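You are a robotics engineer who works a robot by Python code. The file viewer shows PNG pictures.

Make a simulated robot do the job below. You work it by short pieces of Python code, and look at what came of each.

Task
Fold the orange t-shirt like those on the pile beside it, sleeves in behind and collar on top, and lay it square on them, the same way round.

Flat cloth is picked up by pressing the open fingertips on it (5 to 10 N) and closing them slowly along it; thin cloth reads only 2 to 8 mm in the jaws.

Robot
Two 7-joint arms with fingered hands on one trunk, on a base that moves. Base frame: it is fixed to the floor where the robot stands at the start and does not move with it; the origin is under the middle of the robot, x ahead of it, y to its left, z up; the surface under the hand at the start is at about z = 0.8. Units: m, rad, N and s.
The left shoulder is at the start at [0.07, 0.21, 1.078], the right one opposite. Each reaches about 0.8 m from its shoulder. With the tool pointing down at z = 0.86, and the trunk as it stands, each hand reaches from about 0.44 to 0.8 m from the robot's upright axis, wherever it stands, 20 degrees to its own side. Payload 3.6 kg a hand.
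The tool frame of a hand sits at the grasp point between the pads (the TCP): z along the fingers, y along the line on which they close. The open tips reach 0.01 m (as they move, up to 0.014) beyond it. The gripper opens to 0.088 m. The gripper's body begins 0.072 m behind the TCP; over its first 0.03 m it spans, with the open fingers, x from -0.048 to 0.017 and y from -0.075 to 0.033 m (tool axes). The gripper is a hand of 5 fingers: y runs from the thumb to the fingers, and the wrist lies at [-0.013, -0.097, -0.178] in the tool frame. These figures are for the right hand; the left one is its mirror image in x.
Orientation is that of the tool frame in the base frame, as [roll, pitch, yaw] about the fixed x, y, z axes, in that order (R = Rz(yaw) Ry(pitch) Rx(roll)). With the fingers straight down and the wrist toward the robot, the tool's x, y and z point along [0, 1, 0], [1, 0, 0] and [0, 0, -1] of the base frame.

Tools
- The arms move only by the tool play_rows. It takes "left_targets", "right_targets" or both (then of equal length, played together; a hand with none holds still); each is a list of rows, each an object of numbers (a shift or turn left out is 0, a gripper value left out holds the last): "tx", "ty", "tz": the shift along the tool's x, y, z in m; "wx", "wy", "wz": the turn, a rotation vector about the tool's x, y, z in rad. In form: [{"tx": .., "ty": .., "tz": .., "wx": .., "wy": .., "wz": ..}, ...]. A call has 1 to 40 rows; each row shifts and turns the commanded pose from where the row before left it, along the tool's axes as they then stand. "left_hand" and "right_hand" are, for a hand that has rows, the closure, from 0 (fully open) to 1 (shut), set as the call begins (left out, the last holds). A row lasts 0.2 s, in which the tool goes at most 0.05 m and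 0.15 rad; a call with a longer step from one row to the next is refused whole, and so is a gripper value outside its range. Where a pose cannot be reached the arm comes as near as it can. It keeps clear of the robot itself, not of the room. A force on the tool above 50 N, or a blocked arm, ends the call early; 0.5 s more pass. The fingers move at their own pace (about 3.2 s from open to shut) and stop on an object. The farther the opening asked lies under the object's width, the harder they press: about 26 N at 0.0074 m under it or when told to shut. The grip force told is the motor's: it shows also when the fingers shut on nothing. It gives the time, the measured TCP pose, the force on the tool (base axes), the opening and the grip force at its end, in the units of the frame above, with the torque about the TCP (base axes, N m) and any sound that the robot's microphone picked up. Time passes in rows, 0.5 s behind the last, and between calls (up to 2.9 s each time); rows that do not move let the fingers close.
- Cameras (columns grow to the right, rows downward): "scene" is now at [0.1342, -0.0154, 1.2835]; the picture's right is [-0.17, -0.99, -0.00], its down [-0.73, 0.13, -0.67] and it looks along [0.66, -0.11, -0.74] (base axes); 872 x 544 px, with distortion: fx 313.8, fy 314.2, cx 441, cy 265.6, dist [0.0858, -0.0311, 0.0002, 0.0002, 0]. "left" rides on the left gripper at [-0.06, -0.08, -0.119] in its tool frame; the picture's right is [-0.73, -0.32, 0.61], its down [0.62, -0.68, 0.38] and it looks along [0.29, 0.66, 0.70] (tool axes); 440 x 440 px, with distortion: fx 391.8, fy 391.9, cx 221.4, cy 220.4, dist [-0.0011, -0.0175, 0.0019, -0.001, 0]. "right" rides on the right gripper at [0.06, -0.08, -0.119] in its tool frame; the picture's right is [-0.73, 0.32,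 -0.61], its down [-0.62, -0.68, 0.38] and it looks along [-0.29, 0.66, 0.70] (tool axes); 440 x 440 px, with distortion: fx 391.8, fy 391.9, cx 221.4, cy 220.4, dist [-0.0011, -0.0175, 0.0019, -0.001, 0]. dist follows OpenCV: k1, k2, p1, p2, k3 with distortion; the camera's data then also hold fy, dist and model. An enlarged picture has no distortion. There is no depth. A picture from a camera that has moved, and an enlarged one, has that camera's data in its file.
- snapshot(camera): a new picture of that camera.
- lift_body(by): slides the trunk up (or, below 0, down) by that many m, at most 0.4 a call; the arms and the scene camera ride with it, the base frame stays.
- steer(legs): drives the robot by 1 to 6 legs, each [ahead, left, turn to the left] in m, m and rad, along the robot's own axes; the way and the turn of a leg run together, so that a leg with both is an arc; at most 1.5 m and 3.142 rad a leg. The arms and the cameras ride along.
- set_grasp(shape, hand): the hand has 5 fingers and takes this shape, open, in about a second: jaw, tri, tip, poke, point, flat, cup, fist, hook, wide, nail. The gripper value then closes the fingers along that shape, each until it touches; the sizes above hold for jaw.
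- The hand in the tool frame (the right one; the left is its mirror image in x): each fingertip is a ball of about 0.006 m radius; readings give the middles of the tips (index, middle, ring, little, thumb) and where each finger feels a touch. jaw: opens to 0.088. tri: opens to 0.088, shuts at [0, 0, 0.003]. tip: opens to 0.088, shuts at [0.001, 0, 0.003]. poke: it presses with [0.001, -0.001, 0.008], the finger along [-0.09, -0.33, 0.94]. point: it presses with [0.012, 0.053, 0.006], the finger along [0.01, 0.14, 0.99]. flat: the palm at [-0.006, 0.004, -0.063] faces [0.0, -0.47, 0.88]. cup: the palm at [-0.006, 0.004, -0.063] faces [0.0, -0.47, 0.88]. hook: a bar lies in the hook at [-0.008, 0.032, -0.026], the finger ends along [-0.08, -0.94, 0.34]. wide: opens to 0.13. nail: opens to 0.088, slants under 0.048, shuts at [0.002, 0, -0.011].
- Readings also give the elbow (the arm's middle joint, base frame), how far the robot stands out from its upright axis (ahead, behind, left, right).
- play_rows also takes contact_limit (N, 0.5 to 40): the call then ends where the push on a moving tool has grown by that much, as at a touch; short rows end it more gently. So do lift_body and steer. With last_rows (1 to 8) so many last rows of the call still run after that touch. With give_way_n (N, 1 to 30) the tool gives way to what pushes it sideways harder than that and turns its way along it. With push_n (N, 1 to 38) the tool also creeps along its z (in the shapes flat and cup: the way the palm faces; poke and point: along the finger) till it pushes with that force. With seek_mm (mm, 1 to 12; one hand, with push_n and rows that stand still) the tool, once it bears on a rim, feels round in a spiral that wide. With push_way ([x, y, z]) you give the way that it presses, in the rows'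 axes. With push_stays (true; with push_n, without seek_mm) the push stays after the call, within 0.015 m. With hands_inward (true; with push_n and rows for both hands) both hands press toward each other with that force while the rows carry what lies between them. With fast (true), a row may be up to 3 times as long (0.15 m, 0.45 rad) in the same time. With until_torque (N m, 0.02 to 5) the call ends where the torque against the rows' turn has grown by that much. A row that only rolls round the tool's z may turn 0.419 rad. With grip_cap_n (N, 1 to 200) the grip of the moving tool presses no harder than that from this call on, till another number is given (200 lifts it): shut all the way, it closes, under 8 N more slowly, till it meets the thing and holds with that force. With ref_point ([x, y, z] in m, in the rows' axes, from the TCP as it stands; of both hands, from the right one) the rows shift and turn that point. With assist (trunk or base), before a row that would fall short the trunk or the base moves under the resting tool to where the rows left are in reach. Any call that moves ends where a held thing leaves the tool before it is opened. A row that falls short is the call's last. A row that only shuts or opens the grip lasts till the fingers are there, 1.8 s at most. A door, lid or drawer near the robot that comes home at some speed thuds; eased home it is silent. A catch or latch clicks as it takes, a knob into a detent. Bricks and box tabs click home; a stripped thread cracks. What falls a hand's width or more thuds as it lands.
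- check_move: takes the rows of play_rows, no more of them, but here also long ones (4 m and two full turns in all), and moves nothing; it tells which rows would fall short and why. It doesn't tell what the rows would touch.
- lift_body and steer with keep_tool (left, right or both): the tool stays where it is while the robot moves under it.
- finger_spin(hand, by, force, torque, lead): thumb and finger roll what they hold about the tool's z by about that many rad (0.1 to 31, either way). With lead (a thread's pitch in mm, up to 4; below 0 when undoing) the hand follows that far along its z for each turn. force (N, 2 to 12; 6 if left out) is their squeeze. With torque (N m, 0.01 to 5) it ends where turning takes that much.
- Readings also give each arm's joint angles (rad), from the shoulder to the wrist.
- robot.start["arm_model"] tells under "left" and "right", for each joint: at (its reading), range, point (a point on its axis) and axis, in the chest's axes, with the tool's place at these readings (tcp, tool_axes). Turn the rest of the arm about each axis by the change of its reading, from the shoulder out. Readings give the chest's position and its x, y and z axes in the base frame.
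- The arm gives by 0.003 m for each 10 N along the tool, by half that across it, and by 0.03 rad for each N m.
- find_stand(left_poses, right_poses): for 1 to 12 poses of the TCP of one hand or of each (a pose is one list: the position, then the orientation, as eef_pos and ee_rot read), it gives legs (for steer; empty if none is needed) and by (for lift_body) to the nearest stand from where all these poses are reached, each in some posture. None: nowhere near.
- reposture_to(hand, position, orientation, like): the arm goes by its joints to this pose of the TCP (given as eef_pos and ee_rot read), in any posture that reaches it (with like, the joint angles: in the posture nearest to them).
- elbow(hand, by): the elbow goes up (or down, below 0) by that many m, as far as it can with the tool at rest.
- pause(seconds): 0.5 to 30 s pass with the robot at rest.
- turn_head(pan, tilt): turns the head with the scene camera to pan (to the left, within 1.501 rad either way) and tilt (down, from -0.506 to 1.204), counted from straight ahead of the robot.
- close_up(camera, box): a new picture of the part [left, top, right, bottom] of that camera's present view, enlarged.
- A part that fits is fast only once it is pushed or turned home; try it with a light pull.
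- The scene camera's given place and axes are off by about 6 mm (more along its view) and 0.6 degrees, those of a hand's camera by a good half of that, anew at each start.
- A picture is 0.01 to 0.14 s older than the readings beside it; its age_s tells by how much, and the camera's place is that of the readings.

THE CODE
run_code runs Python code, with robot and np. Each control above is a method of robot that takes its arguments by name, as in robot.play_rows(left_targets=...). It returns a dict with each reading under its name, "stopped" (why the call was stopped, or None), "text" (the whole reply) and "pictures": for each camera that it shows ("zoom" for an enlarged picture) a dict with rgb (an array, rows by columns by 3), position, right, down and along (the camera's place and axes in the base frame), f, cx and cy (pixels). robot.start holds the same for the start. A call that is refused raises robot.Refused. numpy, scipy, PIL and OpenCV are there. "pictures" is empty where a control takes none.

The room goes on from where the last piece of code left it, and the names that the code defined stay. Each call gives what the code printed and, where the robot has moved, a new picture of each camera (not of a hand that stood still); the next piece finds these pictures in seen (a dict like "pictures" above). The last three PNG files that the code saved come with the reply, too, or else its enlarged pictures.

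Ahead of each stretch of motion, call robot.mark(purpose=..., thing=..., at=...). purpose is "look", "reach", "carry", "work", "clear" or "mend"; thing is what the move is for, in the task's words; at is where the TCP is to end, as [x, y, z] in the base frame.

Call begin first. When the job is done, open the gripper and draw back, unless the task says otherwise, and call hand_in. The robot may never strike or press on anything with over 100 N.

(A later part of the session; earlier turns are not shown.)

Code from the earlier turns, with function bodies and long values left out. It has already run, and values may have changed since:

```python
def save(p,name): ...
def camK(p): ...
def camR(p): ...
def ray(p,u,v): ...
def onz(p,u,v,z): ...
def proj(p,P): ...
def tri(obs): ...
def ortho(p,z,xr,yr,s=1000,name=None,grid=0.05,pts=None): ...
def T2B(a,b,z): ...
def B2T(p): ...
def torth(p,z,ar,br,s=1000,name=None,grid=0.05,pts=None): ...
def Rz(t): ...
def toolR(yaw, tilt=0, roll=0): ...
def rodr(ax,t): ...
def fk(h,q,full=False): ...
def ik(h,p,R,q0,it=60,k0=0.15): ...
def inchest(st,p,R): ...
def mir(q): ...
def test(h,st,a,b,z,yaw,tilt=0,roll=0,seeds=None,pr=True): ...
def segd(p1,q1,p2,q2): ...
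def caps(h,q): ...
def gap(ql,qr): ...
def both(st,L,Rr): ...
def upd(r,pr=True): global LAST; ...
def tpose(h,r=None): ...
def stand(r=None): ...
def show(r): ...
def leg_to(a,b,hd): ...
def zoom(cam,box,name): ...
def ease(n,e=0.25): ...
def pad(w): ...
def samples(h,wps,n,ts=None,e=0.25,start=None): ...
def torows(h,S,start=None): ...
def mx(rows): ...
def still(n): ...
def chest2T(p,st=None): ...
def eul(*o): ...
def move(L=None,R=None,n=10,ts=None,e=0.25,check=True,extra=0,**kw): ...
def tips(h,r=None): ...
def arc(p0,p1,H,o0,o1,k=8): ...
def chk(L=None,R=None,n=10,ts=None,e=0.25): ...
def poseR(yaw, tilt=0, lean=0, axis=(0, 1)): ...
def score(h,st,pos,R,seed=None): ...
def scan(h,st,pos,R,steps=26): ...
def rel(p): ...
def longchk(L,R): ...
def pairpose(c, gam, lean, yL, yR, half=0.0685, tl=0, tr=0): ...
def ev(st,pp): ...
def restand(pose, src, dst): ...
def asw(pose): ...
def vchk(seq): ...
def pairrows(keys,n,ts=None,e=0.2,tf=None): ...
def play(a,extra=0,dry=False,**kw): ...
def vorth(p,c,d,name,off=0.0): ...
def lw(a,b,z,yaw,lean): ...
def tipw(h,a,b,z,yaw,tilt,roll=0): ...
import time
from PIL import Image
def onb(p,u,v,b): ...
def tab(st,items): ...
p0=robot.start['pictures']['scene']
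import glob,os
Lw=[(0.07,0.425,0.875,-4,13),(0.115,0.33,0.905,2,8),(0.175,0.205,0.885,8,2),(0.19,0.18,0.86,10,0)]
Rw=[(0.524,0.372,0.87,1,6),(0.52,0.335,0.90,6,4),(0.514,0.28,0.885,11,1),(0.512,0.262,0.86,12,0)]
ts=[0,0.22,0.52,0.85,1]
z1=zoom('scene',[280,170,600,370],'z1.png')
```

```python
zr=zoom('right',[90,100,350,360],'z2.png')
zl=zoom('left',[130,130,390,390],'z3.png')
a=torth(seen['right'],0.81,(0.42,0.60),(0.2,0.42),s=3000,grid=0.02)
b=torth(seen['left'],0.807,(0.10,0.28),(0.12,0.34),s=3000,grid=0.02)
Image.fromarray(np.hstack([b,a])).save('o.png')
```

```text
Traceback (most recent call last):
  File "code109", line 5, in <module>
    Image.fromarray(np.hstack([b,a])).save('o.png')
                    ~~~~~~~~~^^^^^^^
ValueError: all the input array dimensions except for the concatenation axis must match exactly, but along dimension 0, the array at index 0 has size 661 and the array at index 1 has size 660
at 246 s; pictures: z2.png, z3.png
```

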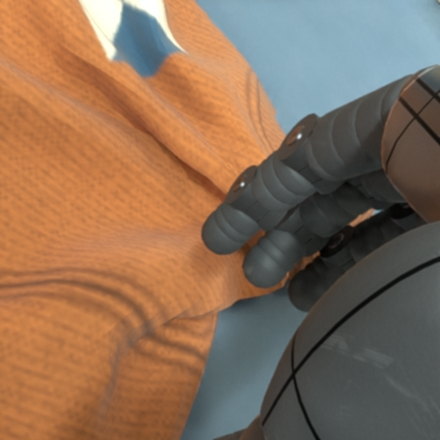

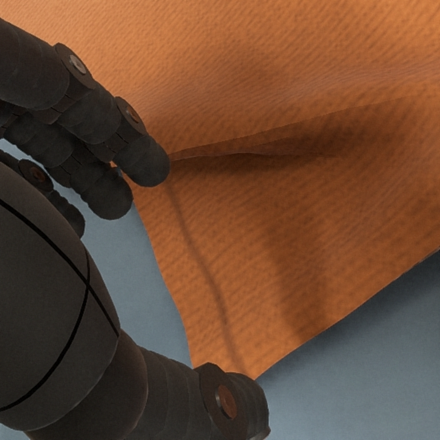

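```python
Image.fromarray(np.hstack([b[:660],a[:660]])).save('o.png')
print([np.round(t,3) for t in tips('left')]);print([np.round(t,3) for t in tips('right')])
```

```text
[array([0.189, 0.21 , 0.856]), array([0.176, 0.207, 0.856]), array([0.161, 0.206, 0.86 ]), array([0.148, 0.206, 0.87 ]), array([0.196, 0.147, 0.856])]
[array([0.501, 0.292, 0.855]), array([0.516, 0.296, 0.858]), array([0.528, 0.298, 0.86 ]), array([0.541, 0.303, 0.87 ]), array([0.52 , 0.23 , 0.858])]
at 246 s; pictures: o.png
```

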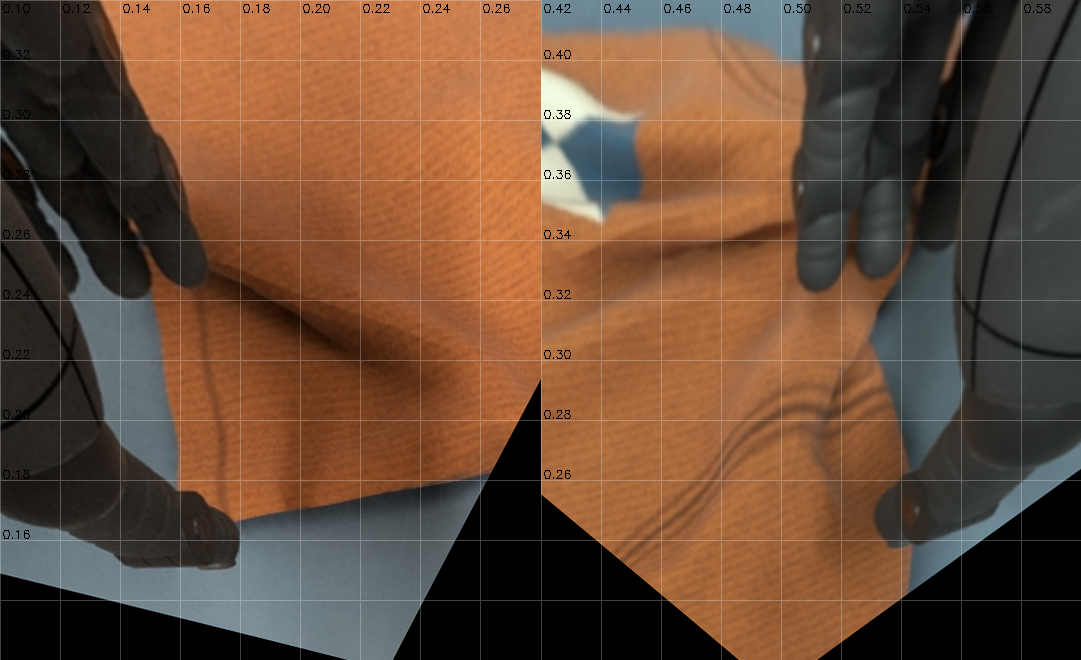

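```python
r=move(L=[(0.193,0.179,0.817,10,0)],R=[(0.512,0.258,0.819,12,0)],n=5)
r=upd(robot.play_rows(left_targets=still(6),right_targets=still(6),push_n=7))
r=upd(robot.play_rows(left_targets=still(11),right_targets=still(11),push_n=7,left_hand=1.0,right_hand=1.0))
```

```text
t 247.4 stopped None stand [ 0.32  -0.279  0.302  1.239]
  l [0.193, 0.179, 0.817, 9.882, 0.091, -0.229] F [-0.2, 0.1, 0.4] w 0.0529 g 0.1 q [1.14, 0.68, -1.9, 1.95, 0.31, -1.28, 1.86]
  r [0.512, 0.257, 0.819, 12.117, 0.091, -0.0] F [-1.4, -0.2, 0.4] w 0.0506 g 0.1 q [1.09, 0.85, -1.71, 1.7, 0.5, -0.74, 1.16]
t 249.2 stopped None stand [ 0.32  -0.279  0.302  1.239]
  l [0.193, 0.18, 0.81, 9.884, 0.492, -0.229] F [-0.1, -0.3, 7.8] w 0.0524 g 0.1 q [1.12, 0.67, -1.9, 1.92, 0.29, -1.27, 1.86]
  r [0.512, 0.258, 0.812, 12.002, 0.492, 0.0] F [-0.3, -0.2, 6.3] w 0.0507 g 0.1 q [1.07, 0.84, -1.7, 1.67, 0.48, -0.73, 1.17]
t 254.3 stopped None stand [ 0.32  -0.279  0.302  1.239]
  l [0.193, 0.179, 0.812, 9.882, 0.023, -0.229] F [-0.1, -1.7, 6.5] w 0.0 g 25.9 q [1.12, 0.67, -1.9, 1.93, 0.3, -1.27, 1.85]
  r [0.512, 0.258, 0.813, 12.002, 0.32, 0.0] F [-1.5, -0.2, 7.5] w 0.0 g 26.3 q [1.07, 0.84, -1.7, 1.67, 0.49, -0.73, 1.16]
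at 254 s; pictures: scene, right, left
```

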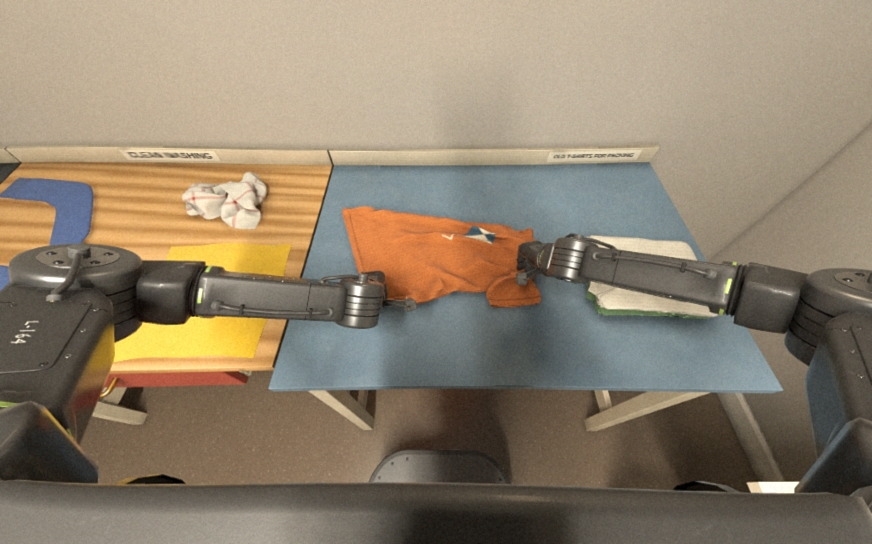

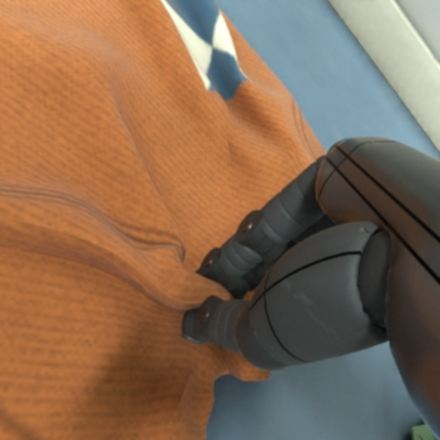

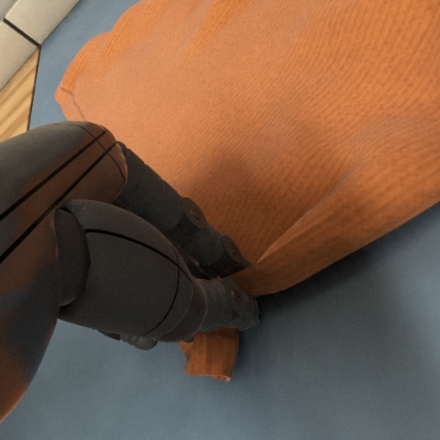

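```python
Lw=[(0.18,0.205,0.885,8,5),(0.125,0.33,1.09,3,22),(0.09,0.45,1.25,0,35),(0.085,0.525,1.285,0,40)]
Rw=[(0.508,0.275,0.885,9,5),(0.478,0.365,1.09,3,22),(0.455,0.46,1.25,0,35),(0.452,0.525,1.285,0,40)]
ts=[0,0.14,0.52,0.85,1]
chk(L=Lw,R=Rw,n=21,ts=ts)
robot.mark(purpose="mend", thing="orange t-shirt", at=[float(x) for x in T2B(0.452,0.525,1.285)])
r=move(L=Lw,R=Rw,n=21,ts=ts,extra=3)
z1=zoom('scene',[270,0,630,225],'z1.png')
```

```text
[(np.float64(0.041), np.float64(0.051)), (np.float64(0.037), np.float64(0.053))] ['every row is in reach']
t 259.9 stopped None stand [ 0.32  -0.279  0.302  1.238]
  l [0.086, 0.526, 1.281, -0.384, 39.911, 0.373] F [-0.9, -1.0, -1.1] w 0.0 g 26.3 q [1.8, 0.55, -1.59, 1.0, 0.84, -0.61, 0.84]
  r [0.452, 0.527, 1.281, 0.274, 39.625, -0.298] F [-0.5, 0.9, -0.2] w 0.0 g 26.5 q [1.69, 0.35, -1.35, 0.97, 0.59, -0.81, 0.91]
at 260 s; pictures: scene, right, left, z1.png
```

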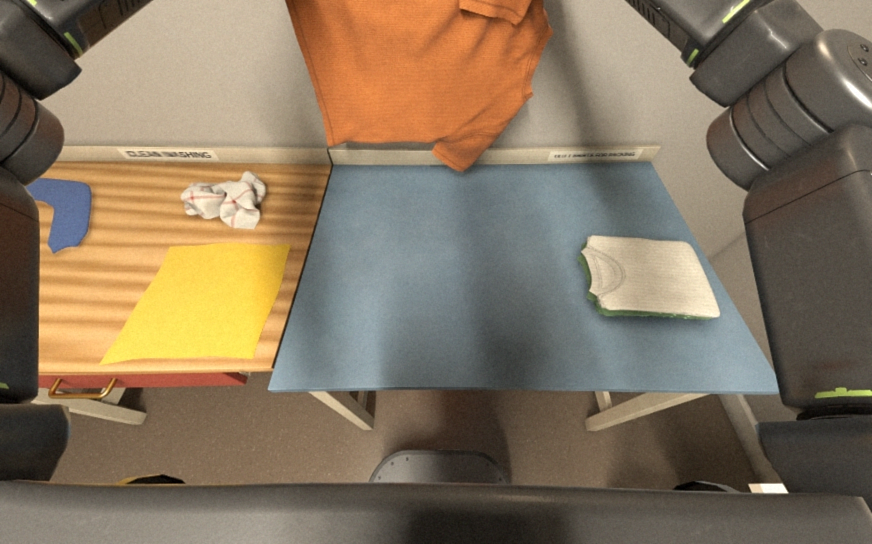

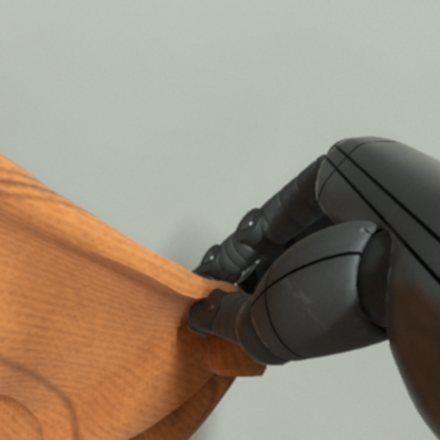

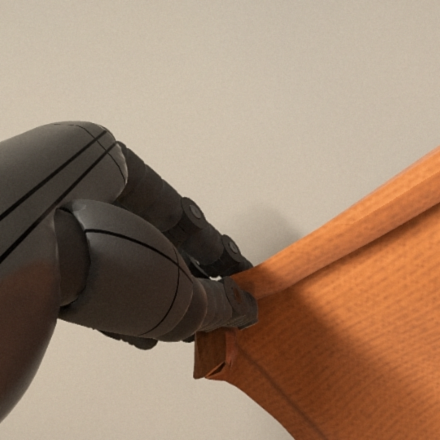

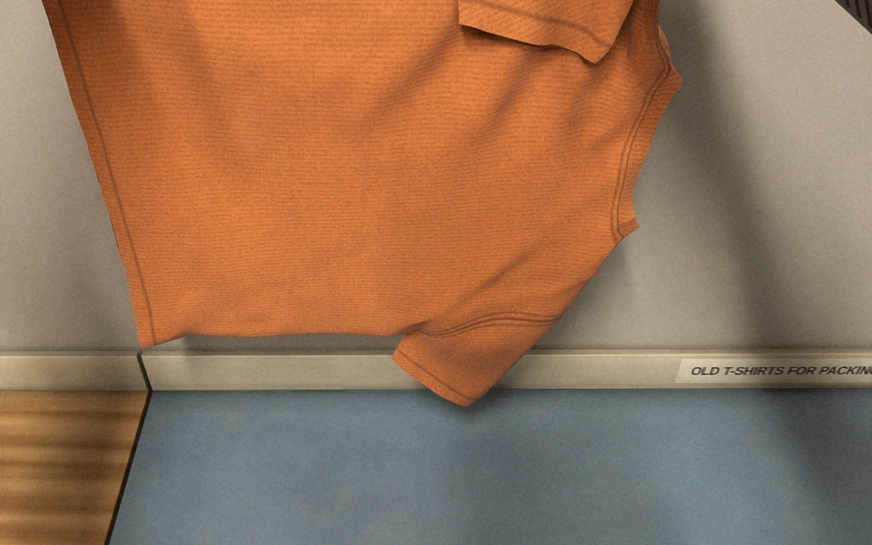

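```python
for nm,uv in [('hem corner',(140,348)),('sleeve tip',(467,407)),('collar N',(638,226)),('collar F',(682,80))]: print(nm,np.round(onb(z1,*uv,0.525),3))
P=[(0.505,1.24,39),(0.405,1.15,36),(0.295,1.04,31),(0.195,0.935,26),(0.13,0.868,21),(0.105,0.835,18)]
Lw=[(0.092,b,z,0,t) for b,z,t in P];Rw=[(0.458,b,z,0,t) for b,z,t in P]
chk(L=Lw,R=Rw,n=24)
robot.mark(purpose="mend", thing="orange t-shirt", at=[float(x) for x in T2B(0.458,0.105,0.835)])
r=move(L=Lw,R=Rw,n=24)
z1=zoom('scene',[280,160,600,360],'z1.png')
torth(z1,0.805,(0.0,0.65),(0.05,0.6),s=1500,name='o.png',grid=0.05);
```

```text
hem corner [0.045 0.525 0.946]
sleeve tip [0.375 0.525 0.874]
collar N [0.512 0.525 1.069]
collar F [0.518 0.525 1.179]
[(np.float64(0.034), np.float64(0.029)), (np.float64(0.034), np.float64(0.029))] ['every row is in reach']
t 266.7 stopped None stand [ 0.32  -0.279  0.302  1.238]
  l [0.094, 0.104, 0.835, 0.33, 18.024, -0.422] F [-0.2, -0.6, 0.0] w 0.0 g 25.9 q [0.88, 1.15, -1.95, 2.25, -0.46, -1.18, 1.92]
  r [0.454, 0.105, 0.834, -0.201, 18.082, 0.181] F [-0.4, -0.4, 0.0] w 0.0 g 26.6 q [0.38, 0.86, -1.39, 2.23, -0.45, -1.34, 1.56]
at 267 s; pictures: scene, right, left, z1.png, o.png
```

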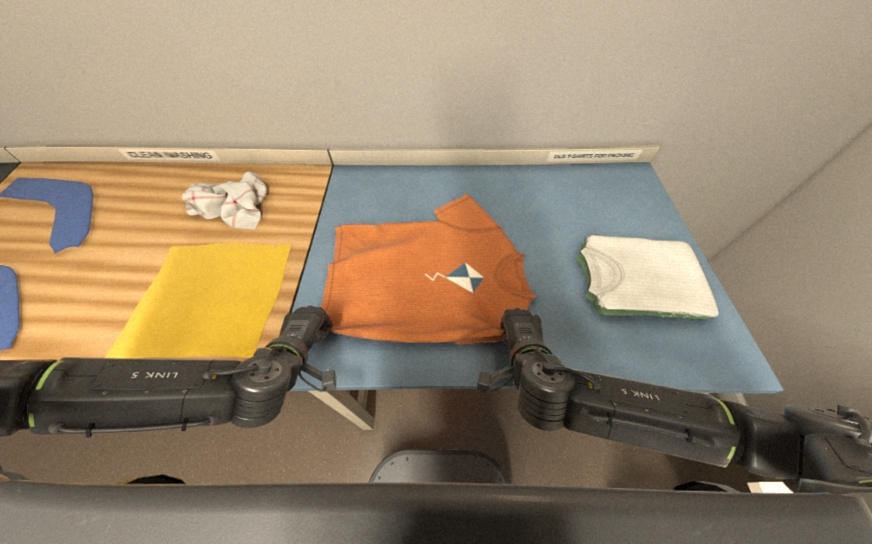

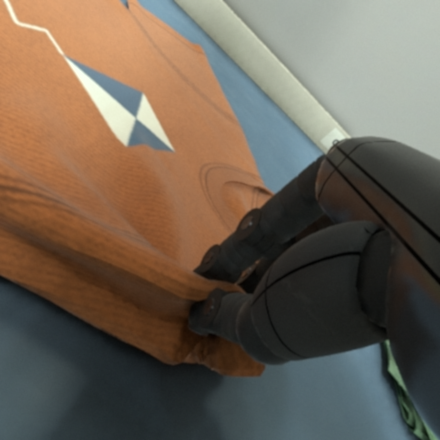

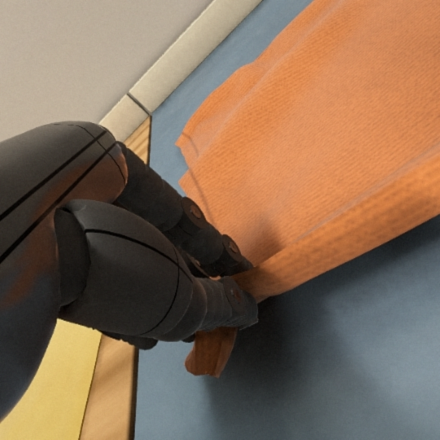

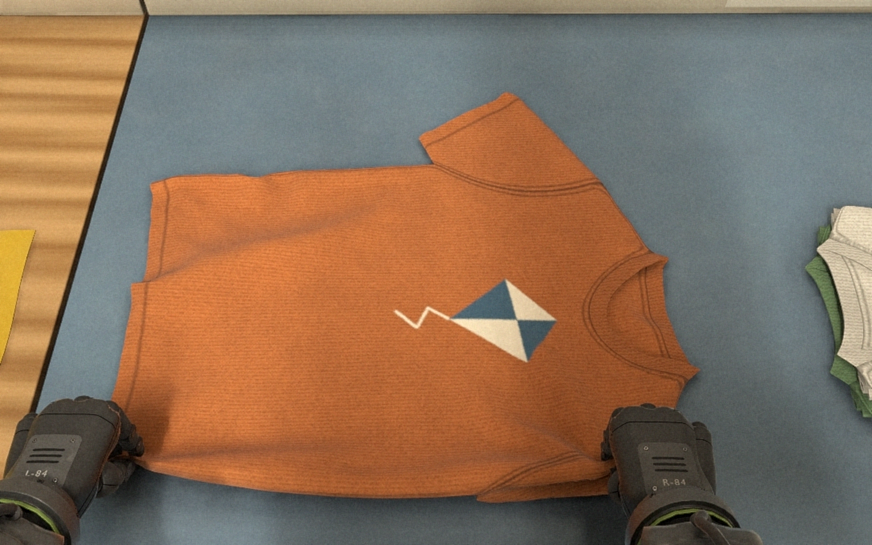

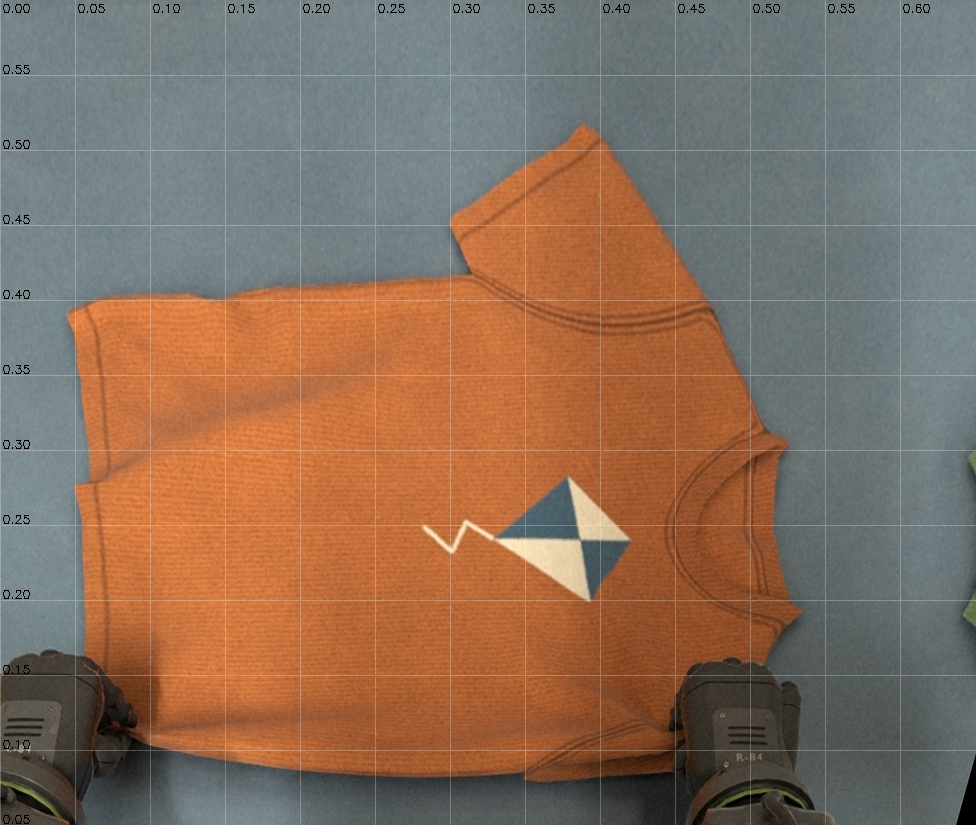

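```python
robot.mark(purpose="clear", thing="orange t-shirt", at=[float(x) for x in T2B(0.094,0.078,0.826)])
chk(L=[(0.094,0.078,0.826,0,10)],R=[(0.455,0.10,0.826,0,12)],n=4)
r=move(L=[(0.094,0.078,0.826,0,10)],R=[(0.455,0.10,0.826,0,12)],n=4)
r=upd(robot.play_rows(left_targets=still(5),right_targets=still(5),left_hand=0.45,right_hand=0.45))
robot.mark(purpose="reach", thing="fold line of the orange t-shirt", at=[float(x) for x in T2B(0.475,0.343,0.815)])
Lw=[(0.094,0.088,0.87,0,6),(0.092,0.17,0.905,1,2),(0.09,0.27,0.89,3,0),(0.088,0.305,0.862,4,0)]
Rw=[(0.456,0.11,0.87,0,7),(0.462,0.195,0.905,1,2),(0.472,0.305,0.89,3,0),(0.475,0.342,0.862,4,0)]
ts=[0,0.2,0.52,0.84,1]
chk(L=Lw,R=Rw,n=13,ts=ts)
r=move(L=Lw,R=Rw,n=13,ts=ts)
z1=zoom('scene',[280,160,600,360],'z1.png')
torth(z1,0.805,(0.0,0.65),(0.05,0.6),s=1500,name='o.png',grid=0.05);
```

```text
[(np.float64(0.009), np.float64(0.044)), (np.float64(0.003), np.float64(0.034))] ['every row is in reach']
t 267.9 stopped None stand [ 0.32  -0.279  0.302  1.238]
  l [0.094, 0.078, 0.826, 0.108, 10.003, 0.524] F [0.3, -0.5, 0.1] w 0.0 g 26.1 q [0.9, 1.17, -1.96, 2.3, -0.3, -1.17, 1.84]
  r [0.455, 0.101, 0.826, -0.202, 11.78, -0.0] F [-0.9, 0.5, 0.3] w 0.0 g 26.0 q [0.35, 0.85, -1.3, 2.23, -0.3, -1.33, 1.47]
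t 270.0 stopped None stand [ 0.32  -0.279  0.302  1.238]
  l [0.094, 0.078, 0.826, 0.108, 10.003, 0.524] F [0.3, -0.4, 0.3] w 0.0479 g 0.0 q [0.9, 1.17, -1.96, 2.3, -0.3, -1.17, 1.84]
  r [0.455, 0.1, 0.826, -0.202, 11.78, -0.0] F [-1.1, 0.3, 0.3] w 0.0487 g 0.0 q [0.35, 0.85, -1.3, 2.23, -0.3, -1.33, 1.47]
[(np.float64(0.033), np.float64(0.029)), (np.float64(0.036), np.float64(0.034))] ["right hand would fall short: row 6, 7, 8, 9 (row 6: the arm would meet the robot's body; short by 0.028 m and 0.017 rad; another posture of the arm reaches the last pose; with assist the robot looks for a place from which the rows are in reach)"]
right hand would fall short: row 6, 7, 8, 9 (row 6: the arm would meet the robot's body; short by 0.028 m and 0.017 rad; another posture of the arm reaches the last pose; with assist the robot looks for a place from which the rows are in reach)
left fingertips at the last pose, as now bent (base frame): [[0.76, 0.012, 0.859], [0.763, 0.026, 0.859], [0.766, 0.04, 0.861], [0.771, 0.052, 0.872], [0.702, 0.03, 0.86]]
right fingertips at the last pose, as now bent (base frame): [[0.694, -0.359, 0.86], [0.692, -0.373, 0.86], [0.689, -0.386, 0.863], [0.688, -0.398, 0.873], [0.633, -0.351, 0.86]]
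Traceback (most recent call last):
  File "code114", line 10, in <module>
    r=move(L=Lw,R=Rw,n=13,ts=ts)
  File "code13", line 11, in move
    if 'fall short' in c['text']: print(c['text']);raise RuntimeError('falls short')
                                                   ^^^^^^^^^^^^^^^^^^^^^^^^^^^^^^^^^
RuntimeError: falls short
at 270 s; pictures: scene, right, left
```

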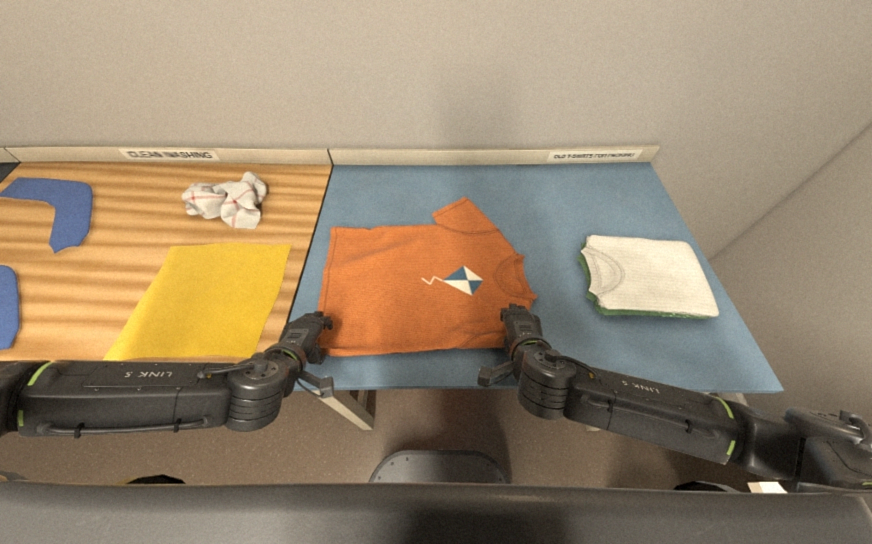

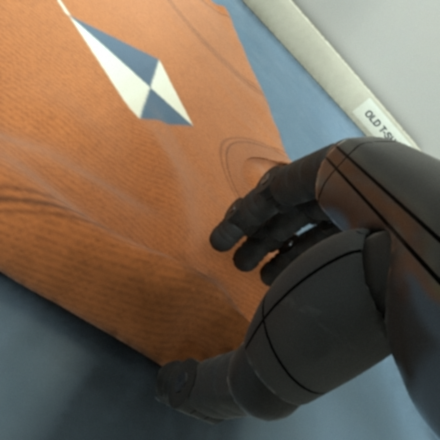

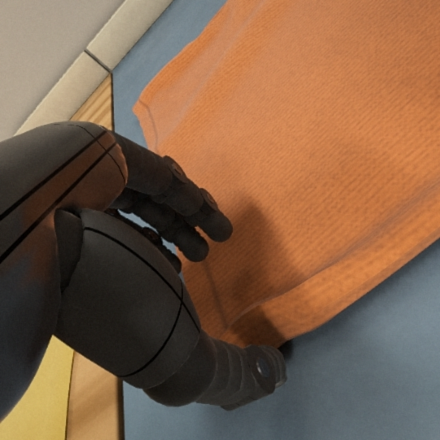

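```python
z1=zoom('scene',[280,160,600,360],'z1.png')
torth(z1,0.805,(0.0,0.65),(0.05,0.6),s=1500,name='o.png',grid=0.05);
for Rw in ([(0.456,0.112,0.865,0,12),(0.462,0.20,0.89,1,12),(0.472,0.305,0.885,3,6),(0.475,0.338,0.862,4,0)],
           [(0.458,0.112,0.865,4,10),(0.468,0.20,0.885,10,6),(0.474,0.305,0.88,8,2),(0.475,0.338,0.862,4,0)],
           [(0.456,0.115,0.86,0,10),(0.462,0.20,0.875,1,6),(0.472,0.305,0.872,3,2),(0.475,0.338,0.86,4,0)]):
    chk(R=Rw,n=13,ts=ts)
```

```text
[(np.float64(0.034), np.float64(0.049))] ['every row is in reach']
[(np.float64(0.034), np.float64(0.047))] ['every row is in reach']
[(np.float64(0.034), np.float64(0.024))] ['every row is in reach']
at 270 s; pictures: scene, z1.png, o.png
```

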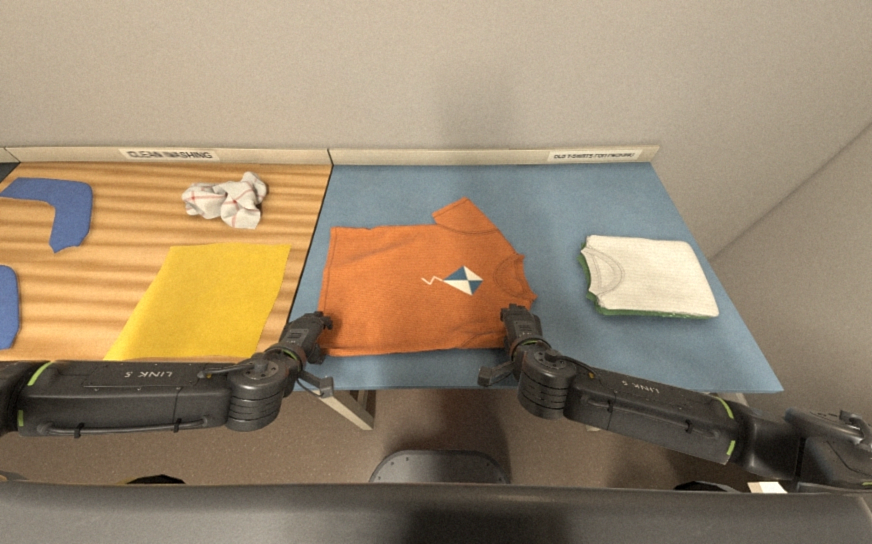

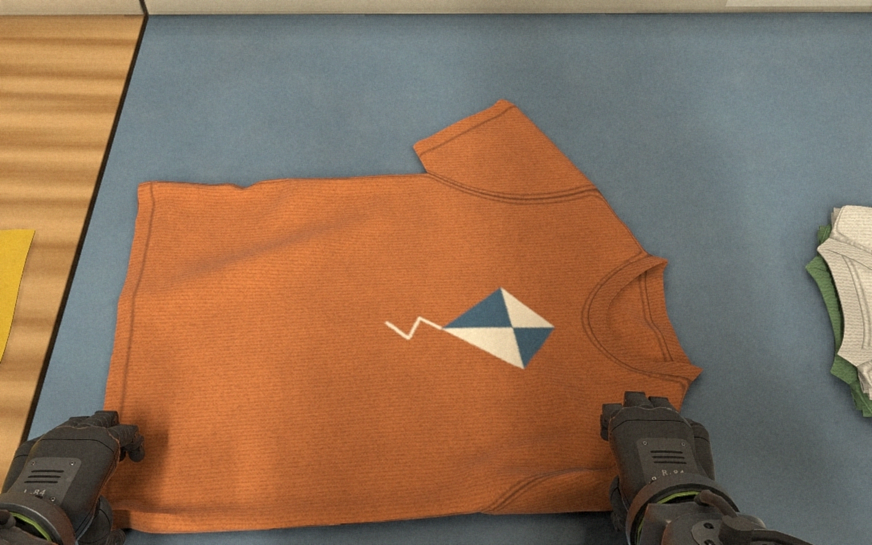

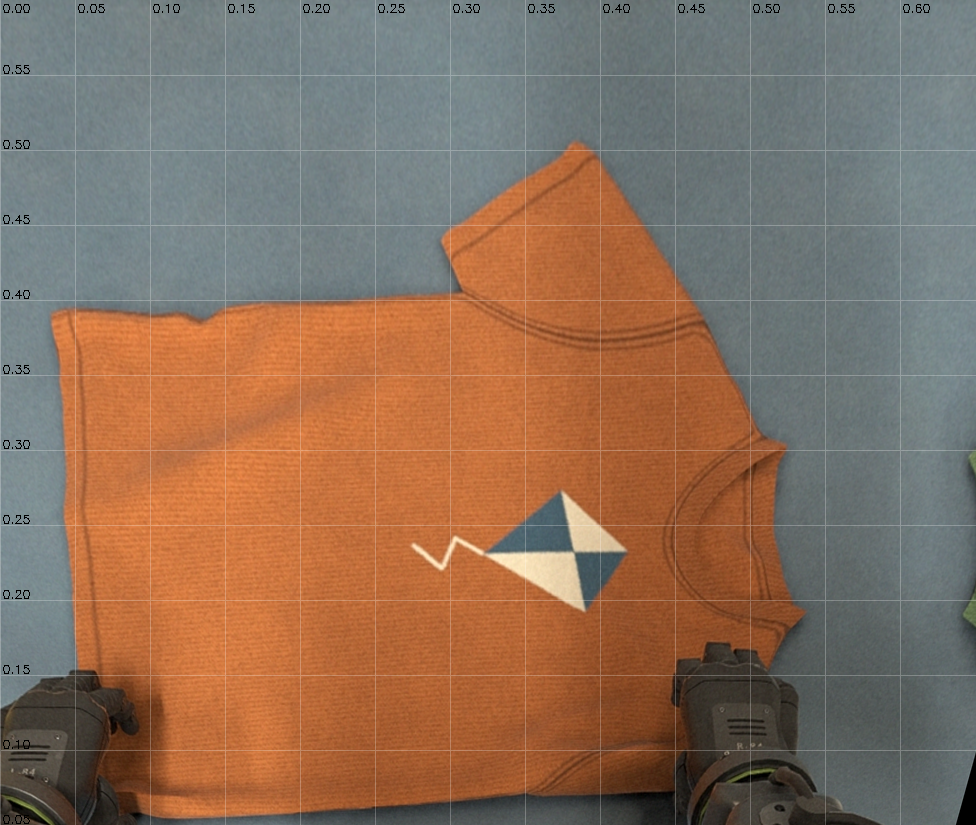

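```python
Lw=[(0.094,0.092,0.865,0,7),(0.087,0.175,0.885,1,3),(0.077,0.28,0.878,3,1),(0.073,0.313,0.858,3,0)]
Rw=[(0.456,0.115,0.862,0,10),(0.462,0.20,0.878,1,6),(0.469,0.303,0.874,3,2),(0.471,0.335,0.858,3,0)]
chk(L=Lw,R=Rw,n=13,ts=ts)
robot.mark(purpose="reach", thing="fold line of the orange t-shirt", at=[float(x) for x in T2B(0.471,0.336,0.815)])
r=move(L=Lw,R=Rw,n=13,ts=ts)
pl=robot.snapshot(camera='left')['pictures']['left'];pr=robot.snapshot(camera='right')['pictures']['right']
a=torth(pr,0.805,(0.38,0.56),(0.24,0.46),s=3000,grid=0.02)
b=torth(pl,0.805,(0.0,0.18),(0.24,0.46),s=3000,grid=0.02)
Image.fromarray(np.hstack([b[:660],a[:660]])).save('o.png')
```

```text
[(np.float64(0.035), np.float64(0.024)), (np.float64(0.034), np.float64(0.025))] ['every row is in reach']
t 273.0 stopped None stand [ 0.32  -0.279  0.302  1.238]
  l [0.074, 0.313, 0.858, 2.717, -0.32, -0.516] F [-0.3, 0.1, 0.6] w 0.0479 g 0.1 q [1.29, 0.84, -1.81, 1.56, 0.69, -0.78, 1.24]
  r [0.47, 0.335, 0.858, 3.121, -0.023, 0.286] F [-0.2, 0.1, 0.1] w 0.0487 g 0.1 q [0.86, 0.57, -1.13, 1.46, 0.52, -1.04, 0.87]
at 273 s; pictures: scene, right, left, o.png
```

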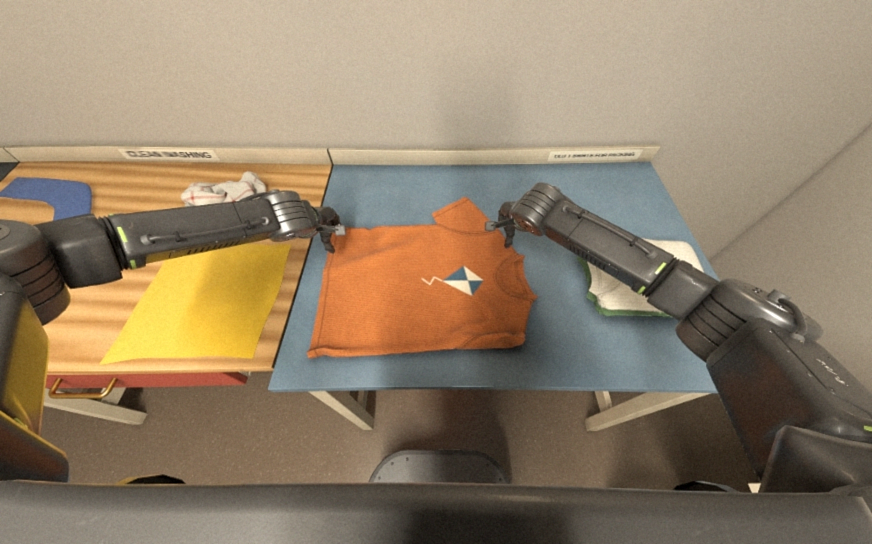

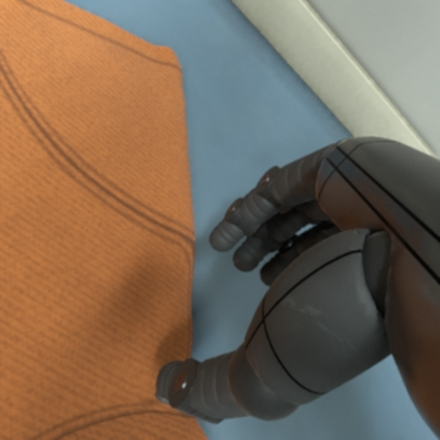

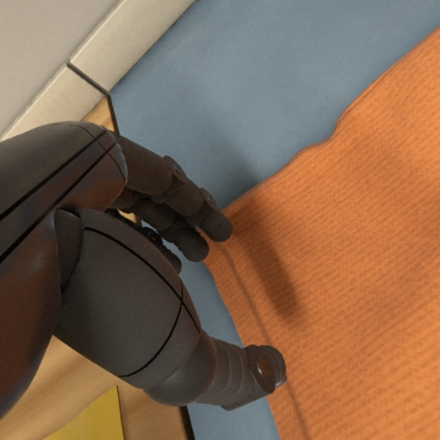

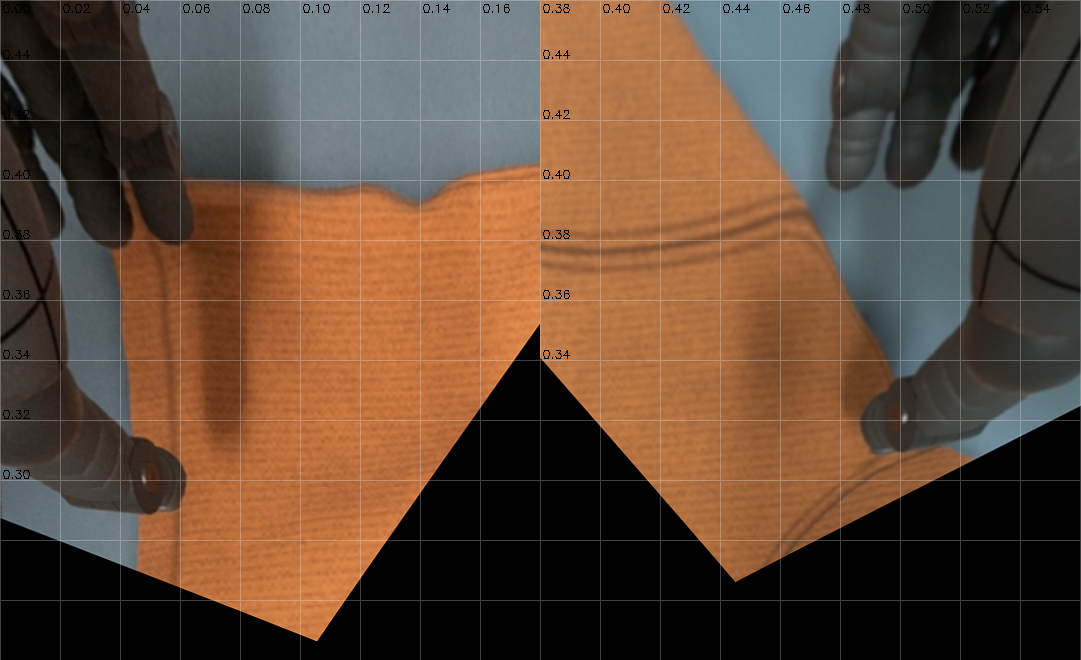

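```python
r=move(L=[(0.072,0.314,0.817,3,0)],R=[(0.467,0.337,0.818,3,0)],n=5)
r=upd(robot.play_rows(left_targets=still(6),right_targets=still(6),push_n=7))
r=upd(robot.play_rows(left_targets=still(11),right_targets=still(11),push_n=7,left_hand=1.0,right_hand=1.0))
z1=zoom('scene',[280,160,600,360],'z1.png')
```

```text
t 274.5 stopped None stand [ 0.32  -0.279  0.302  1.238]
  l [0.072, 0.314, 0.817, 3.177, 0.206, 0.401] F [-0.2, -0.3, 0.6] w 0.0479 g 0.0 q [1.19, 0.78, -1.79, 1.45, 0.6, -0.73, 1.29]
  r [0.467, 0.337, 0.818, 3.179, 0.091, -0.172] F [-0.3, -0.1, 0.4] w 0.0487 g 0.0 q [0.82, 0.51, -1.15, 1.34, 0.46, -0.96, 0.86]
t 276.1 stopped None stand [ 0.32  -0.279  0.302  1.238]
  l [0.072, 0.314, 0.811, 3.177, 0.206, 0.401] F [0.8, -0.1, 7.2] w 0.0495 g 0.2 q [1.18, 0.77, -1.79, 1.43, 0.59, -0.71, 1.29]
  r [0.467, 0.337, 0.812, 3.179, 0.378, -0.115] F [-1.4, 0.0, 7.6] w 0.0494 g 0.0 q [0.82, 0.5, -1.15, 1.31, 0.45, -0.93, 0.86]
t 280.7 stopped None stand [ 0.32  -0.279  0.302  1.238]
  l [0.072, 0.314, 0.812, 3.119, 0.32, 0.401] F [-0.4, 0.2, 6.7] w 0.0 g 25.9 q [1.18, 0.77, -1.79, 1.43, 0.59, -0.71, 1.29]
  r [0.467, 0.337, 0.812, 3.179, 0.32, -0.115] F [-0.4, 0.5, 7.2] w 0.0 g 25.9 q [0.81, 0.5, -1.15, 1.31, 0.45, -0.93, 0.86]
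at 281 s; pictures: scene, right, left, z1.png
```

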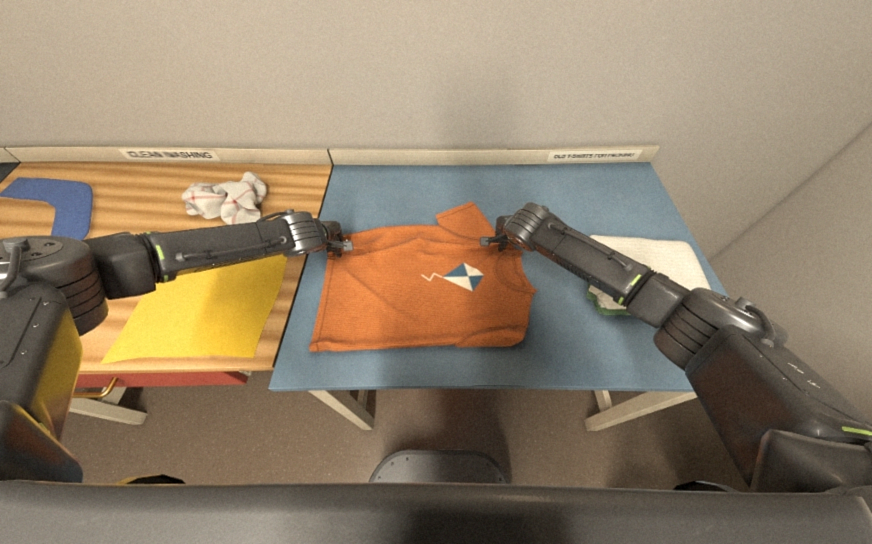

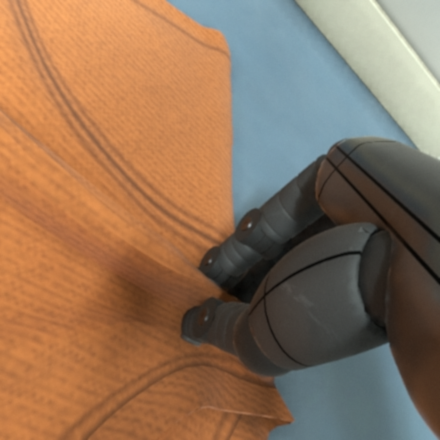

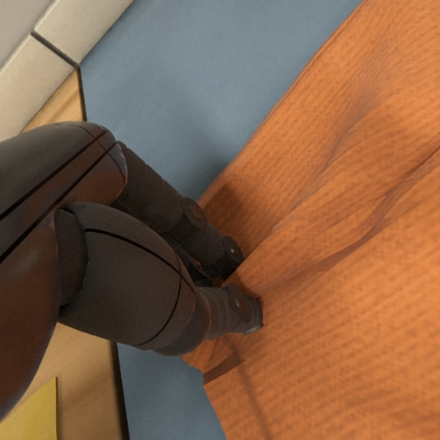

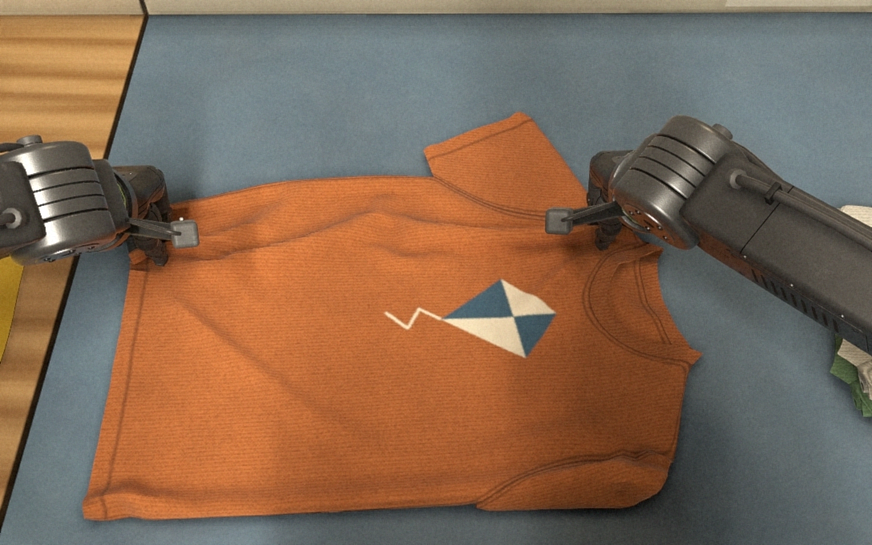

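```python
Lw=[(0.072,0.325,0.88,2,5),(0.074,0.39,1.04,1,20),(0.076,0.475,1.19,0,32),(0.078,0.535,1.235,0,36)]
Rw=[(0.472,0.343,0.88,2,5),(0.478,0.398,1.04,1,20),(0.483,0.476,1.19,0,32),(0.486,0.535,1.235,0,36)]
ts=[0,0.15,0.5,0.85,1]
chk(L=Lw,R=Rw,n=18,ts=ts)
robot.mark(purpose="work", thing="first sleeve fold of the orange t-shirt", at=[float(x) for x in T2B(0.486,0.535,1.235)])
r=move(L=Lw,R=Rw,n=18,ts=ts,extra=3)
z1=zoom('scene',[270,0,630,225],'z1.png')
```

```text
[(np.float64(0.036), np.float64(0.056)), (np.float64(0.035), np.float64(0.056))] ['every row is in reach']
t 286.2 stopped None stand [ 0.32  -0.279  0.302  1.238]
  l [0.076, 0.536, 1.232, 0.32, 36.129, -0.497] F [-0.7, -0.4, -1.0] w 0.0 g 25.8 q [1.72, 0.53, -1.56, 0.92, 0.89, -0.58, 0.76]
  r [0.486, 0.536, 1.232, 0.094, 35.786, -0.212] F [-1.2, 1.2, 0.2] w 0.0 g 26.4 q [1.46, 0.32, -0.93, 0.94, 0.45, -0.84, 0.62]
at 287 s; pictures: scene, right, left, z1.png
```

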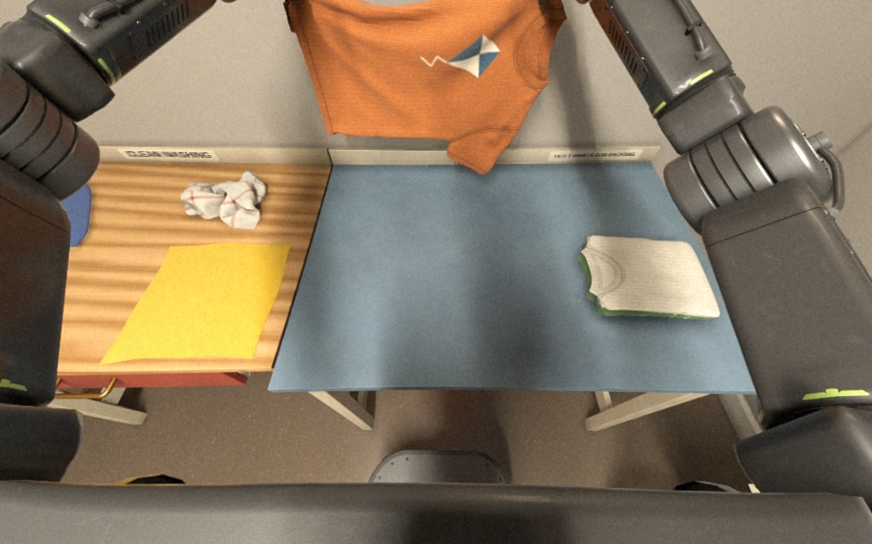

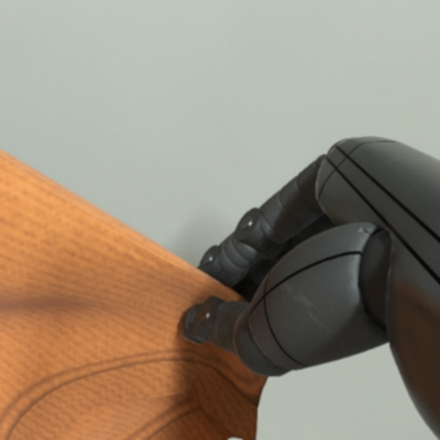

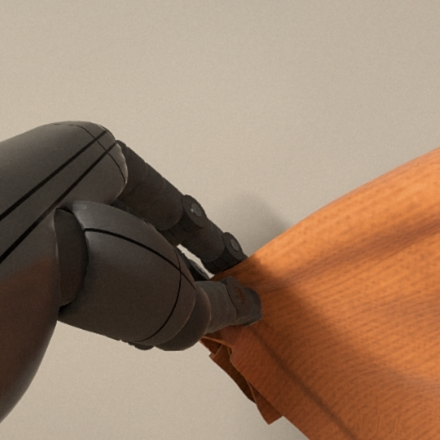

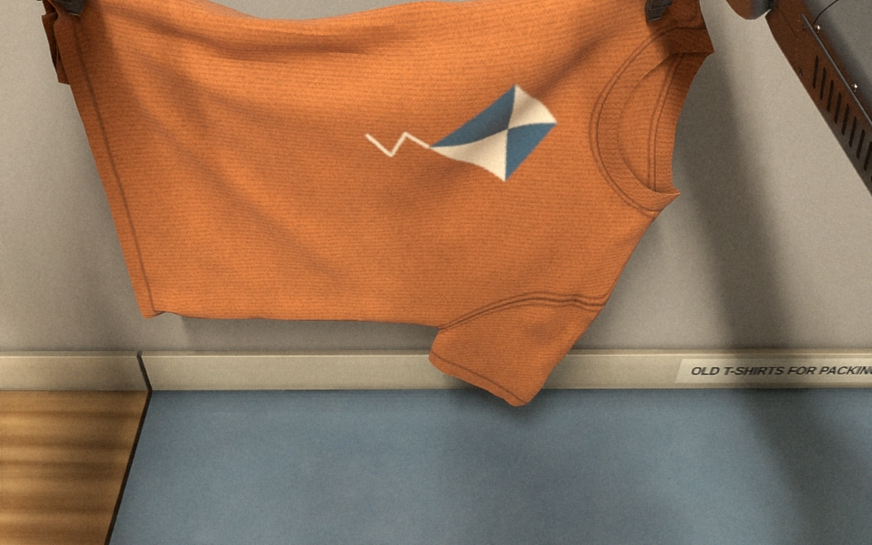

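```python
P=[(0.52,1.18,35),(0.43,1.092,34),(0.315,0.975,31),(0.225,0.89,28),(0.172,0.845,26),(0.143,0.821,25)]
Lw=[(0.072,b,z,0,t) for b,z,t in P];Rw=[(0.489,b,z,0,t) for b,z,t in P]
chk(L=Lw,R=Rw,n=23)
robot.mark(purpose="work", thing="first sleeve fold of the orange t-shirt", at=[float(x) for x in T2B(0.489,0.143,0.821)])
r=move(L=Lw,R=Rw,n=23)
z1=zoom('scene',[280,160,600,360],'z1.png')
torth(z1,0.805,(0.0,0.65),(0.05,0.6),s=1500,name='o.png',grid=0.05);
```

```text
[(np.float64(0.034), np.float64(0.015)), (np.float64(0.034), np.float64(0.015))] ['every row is in reach']
t 293.8 stopped None stand [ 0.32  -0.279  0.302  1.239]
  l [0.07, 0.141, 0.822, 0.027, 24.9, 0.0] F [-0.6, -0.5, -0.2] w 0.0 g 26.0 q [0.7, 1.15, -1.74, 2.09, -0.62, -1.06, 1.98]
  r [0.488, 0.143, 0.82, -0.105, 24.785, 0.316] F [-0.6, 0.7, 0.5] w 0.0 g 25.6 q [0.18, 0.87, -1.12, 2.09, -0.61, -1.09, 1.56]
at 294 s; pictures: scene, right, left, z1.png, o.png
```

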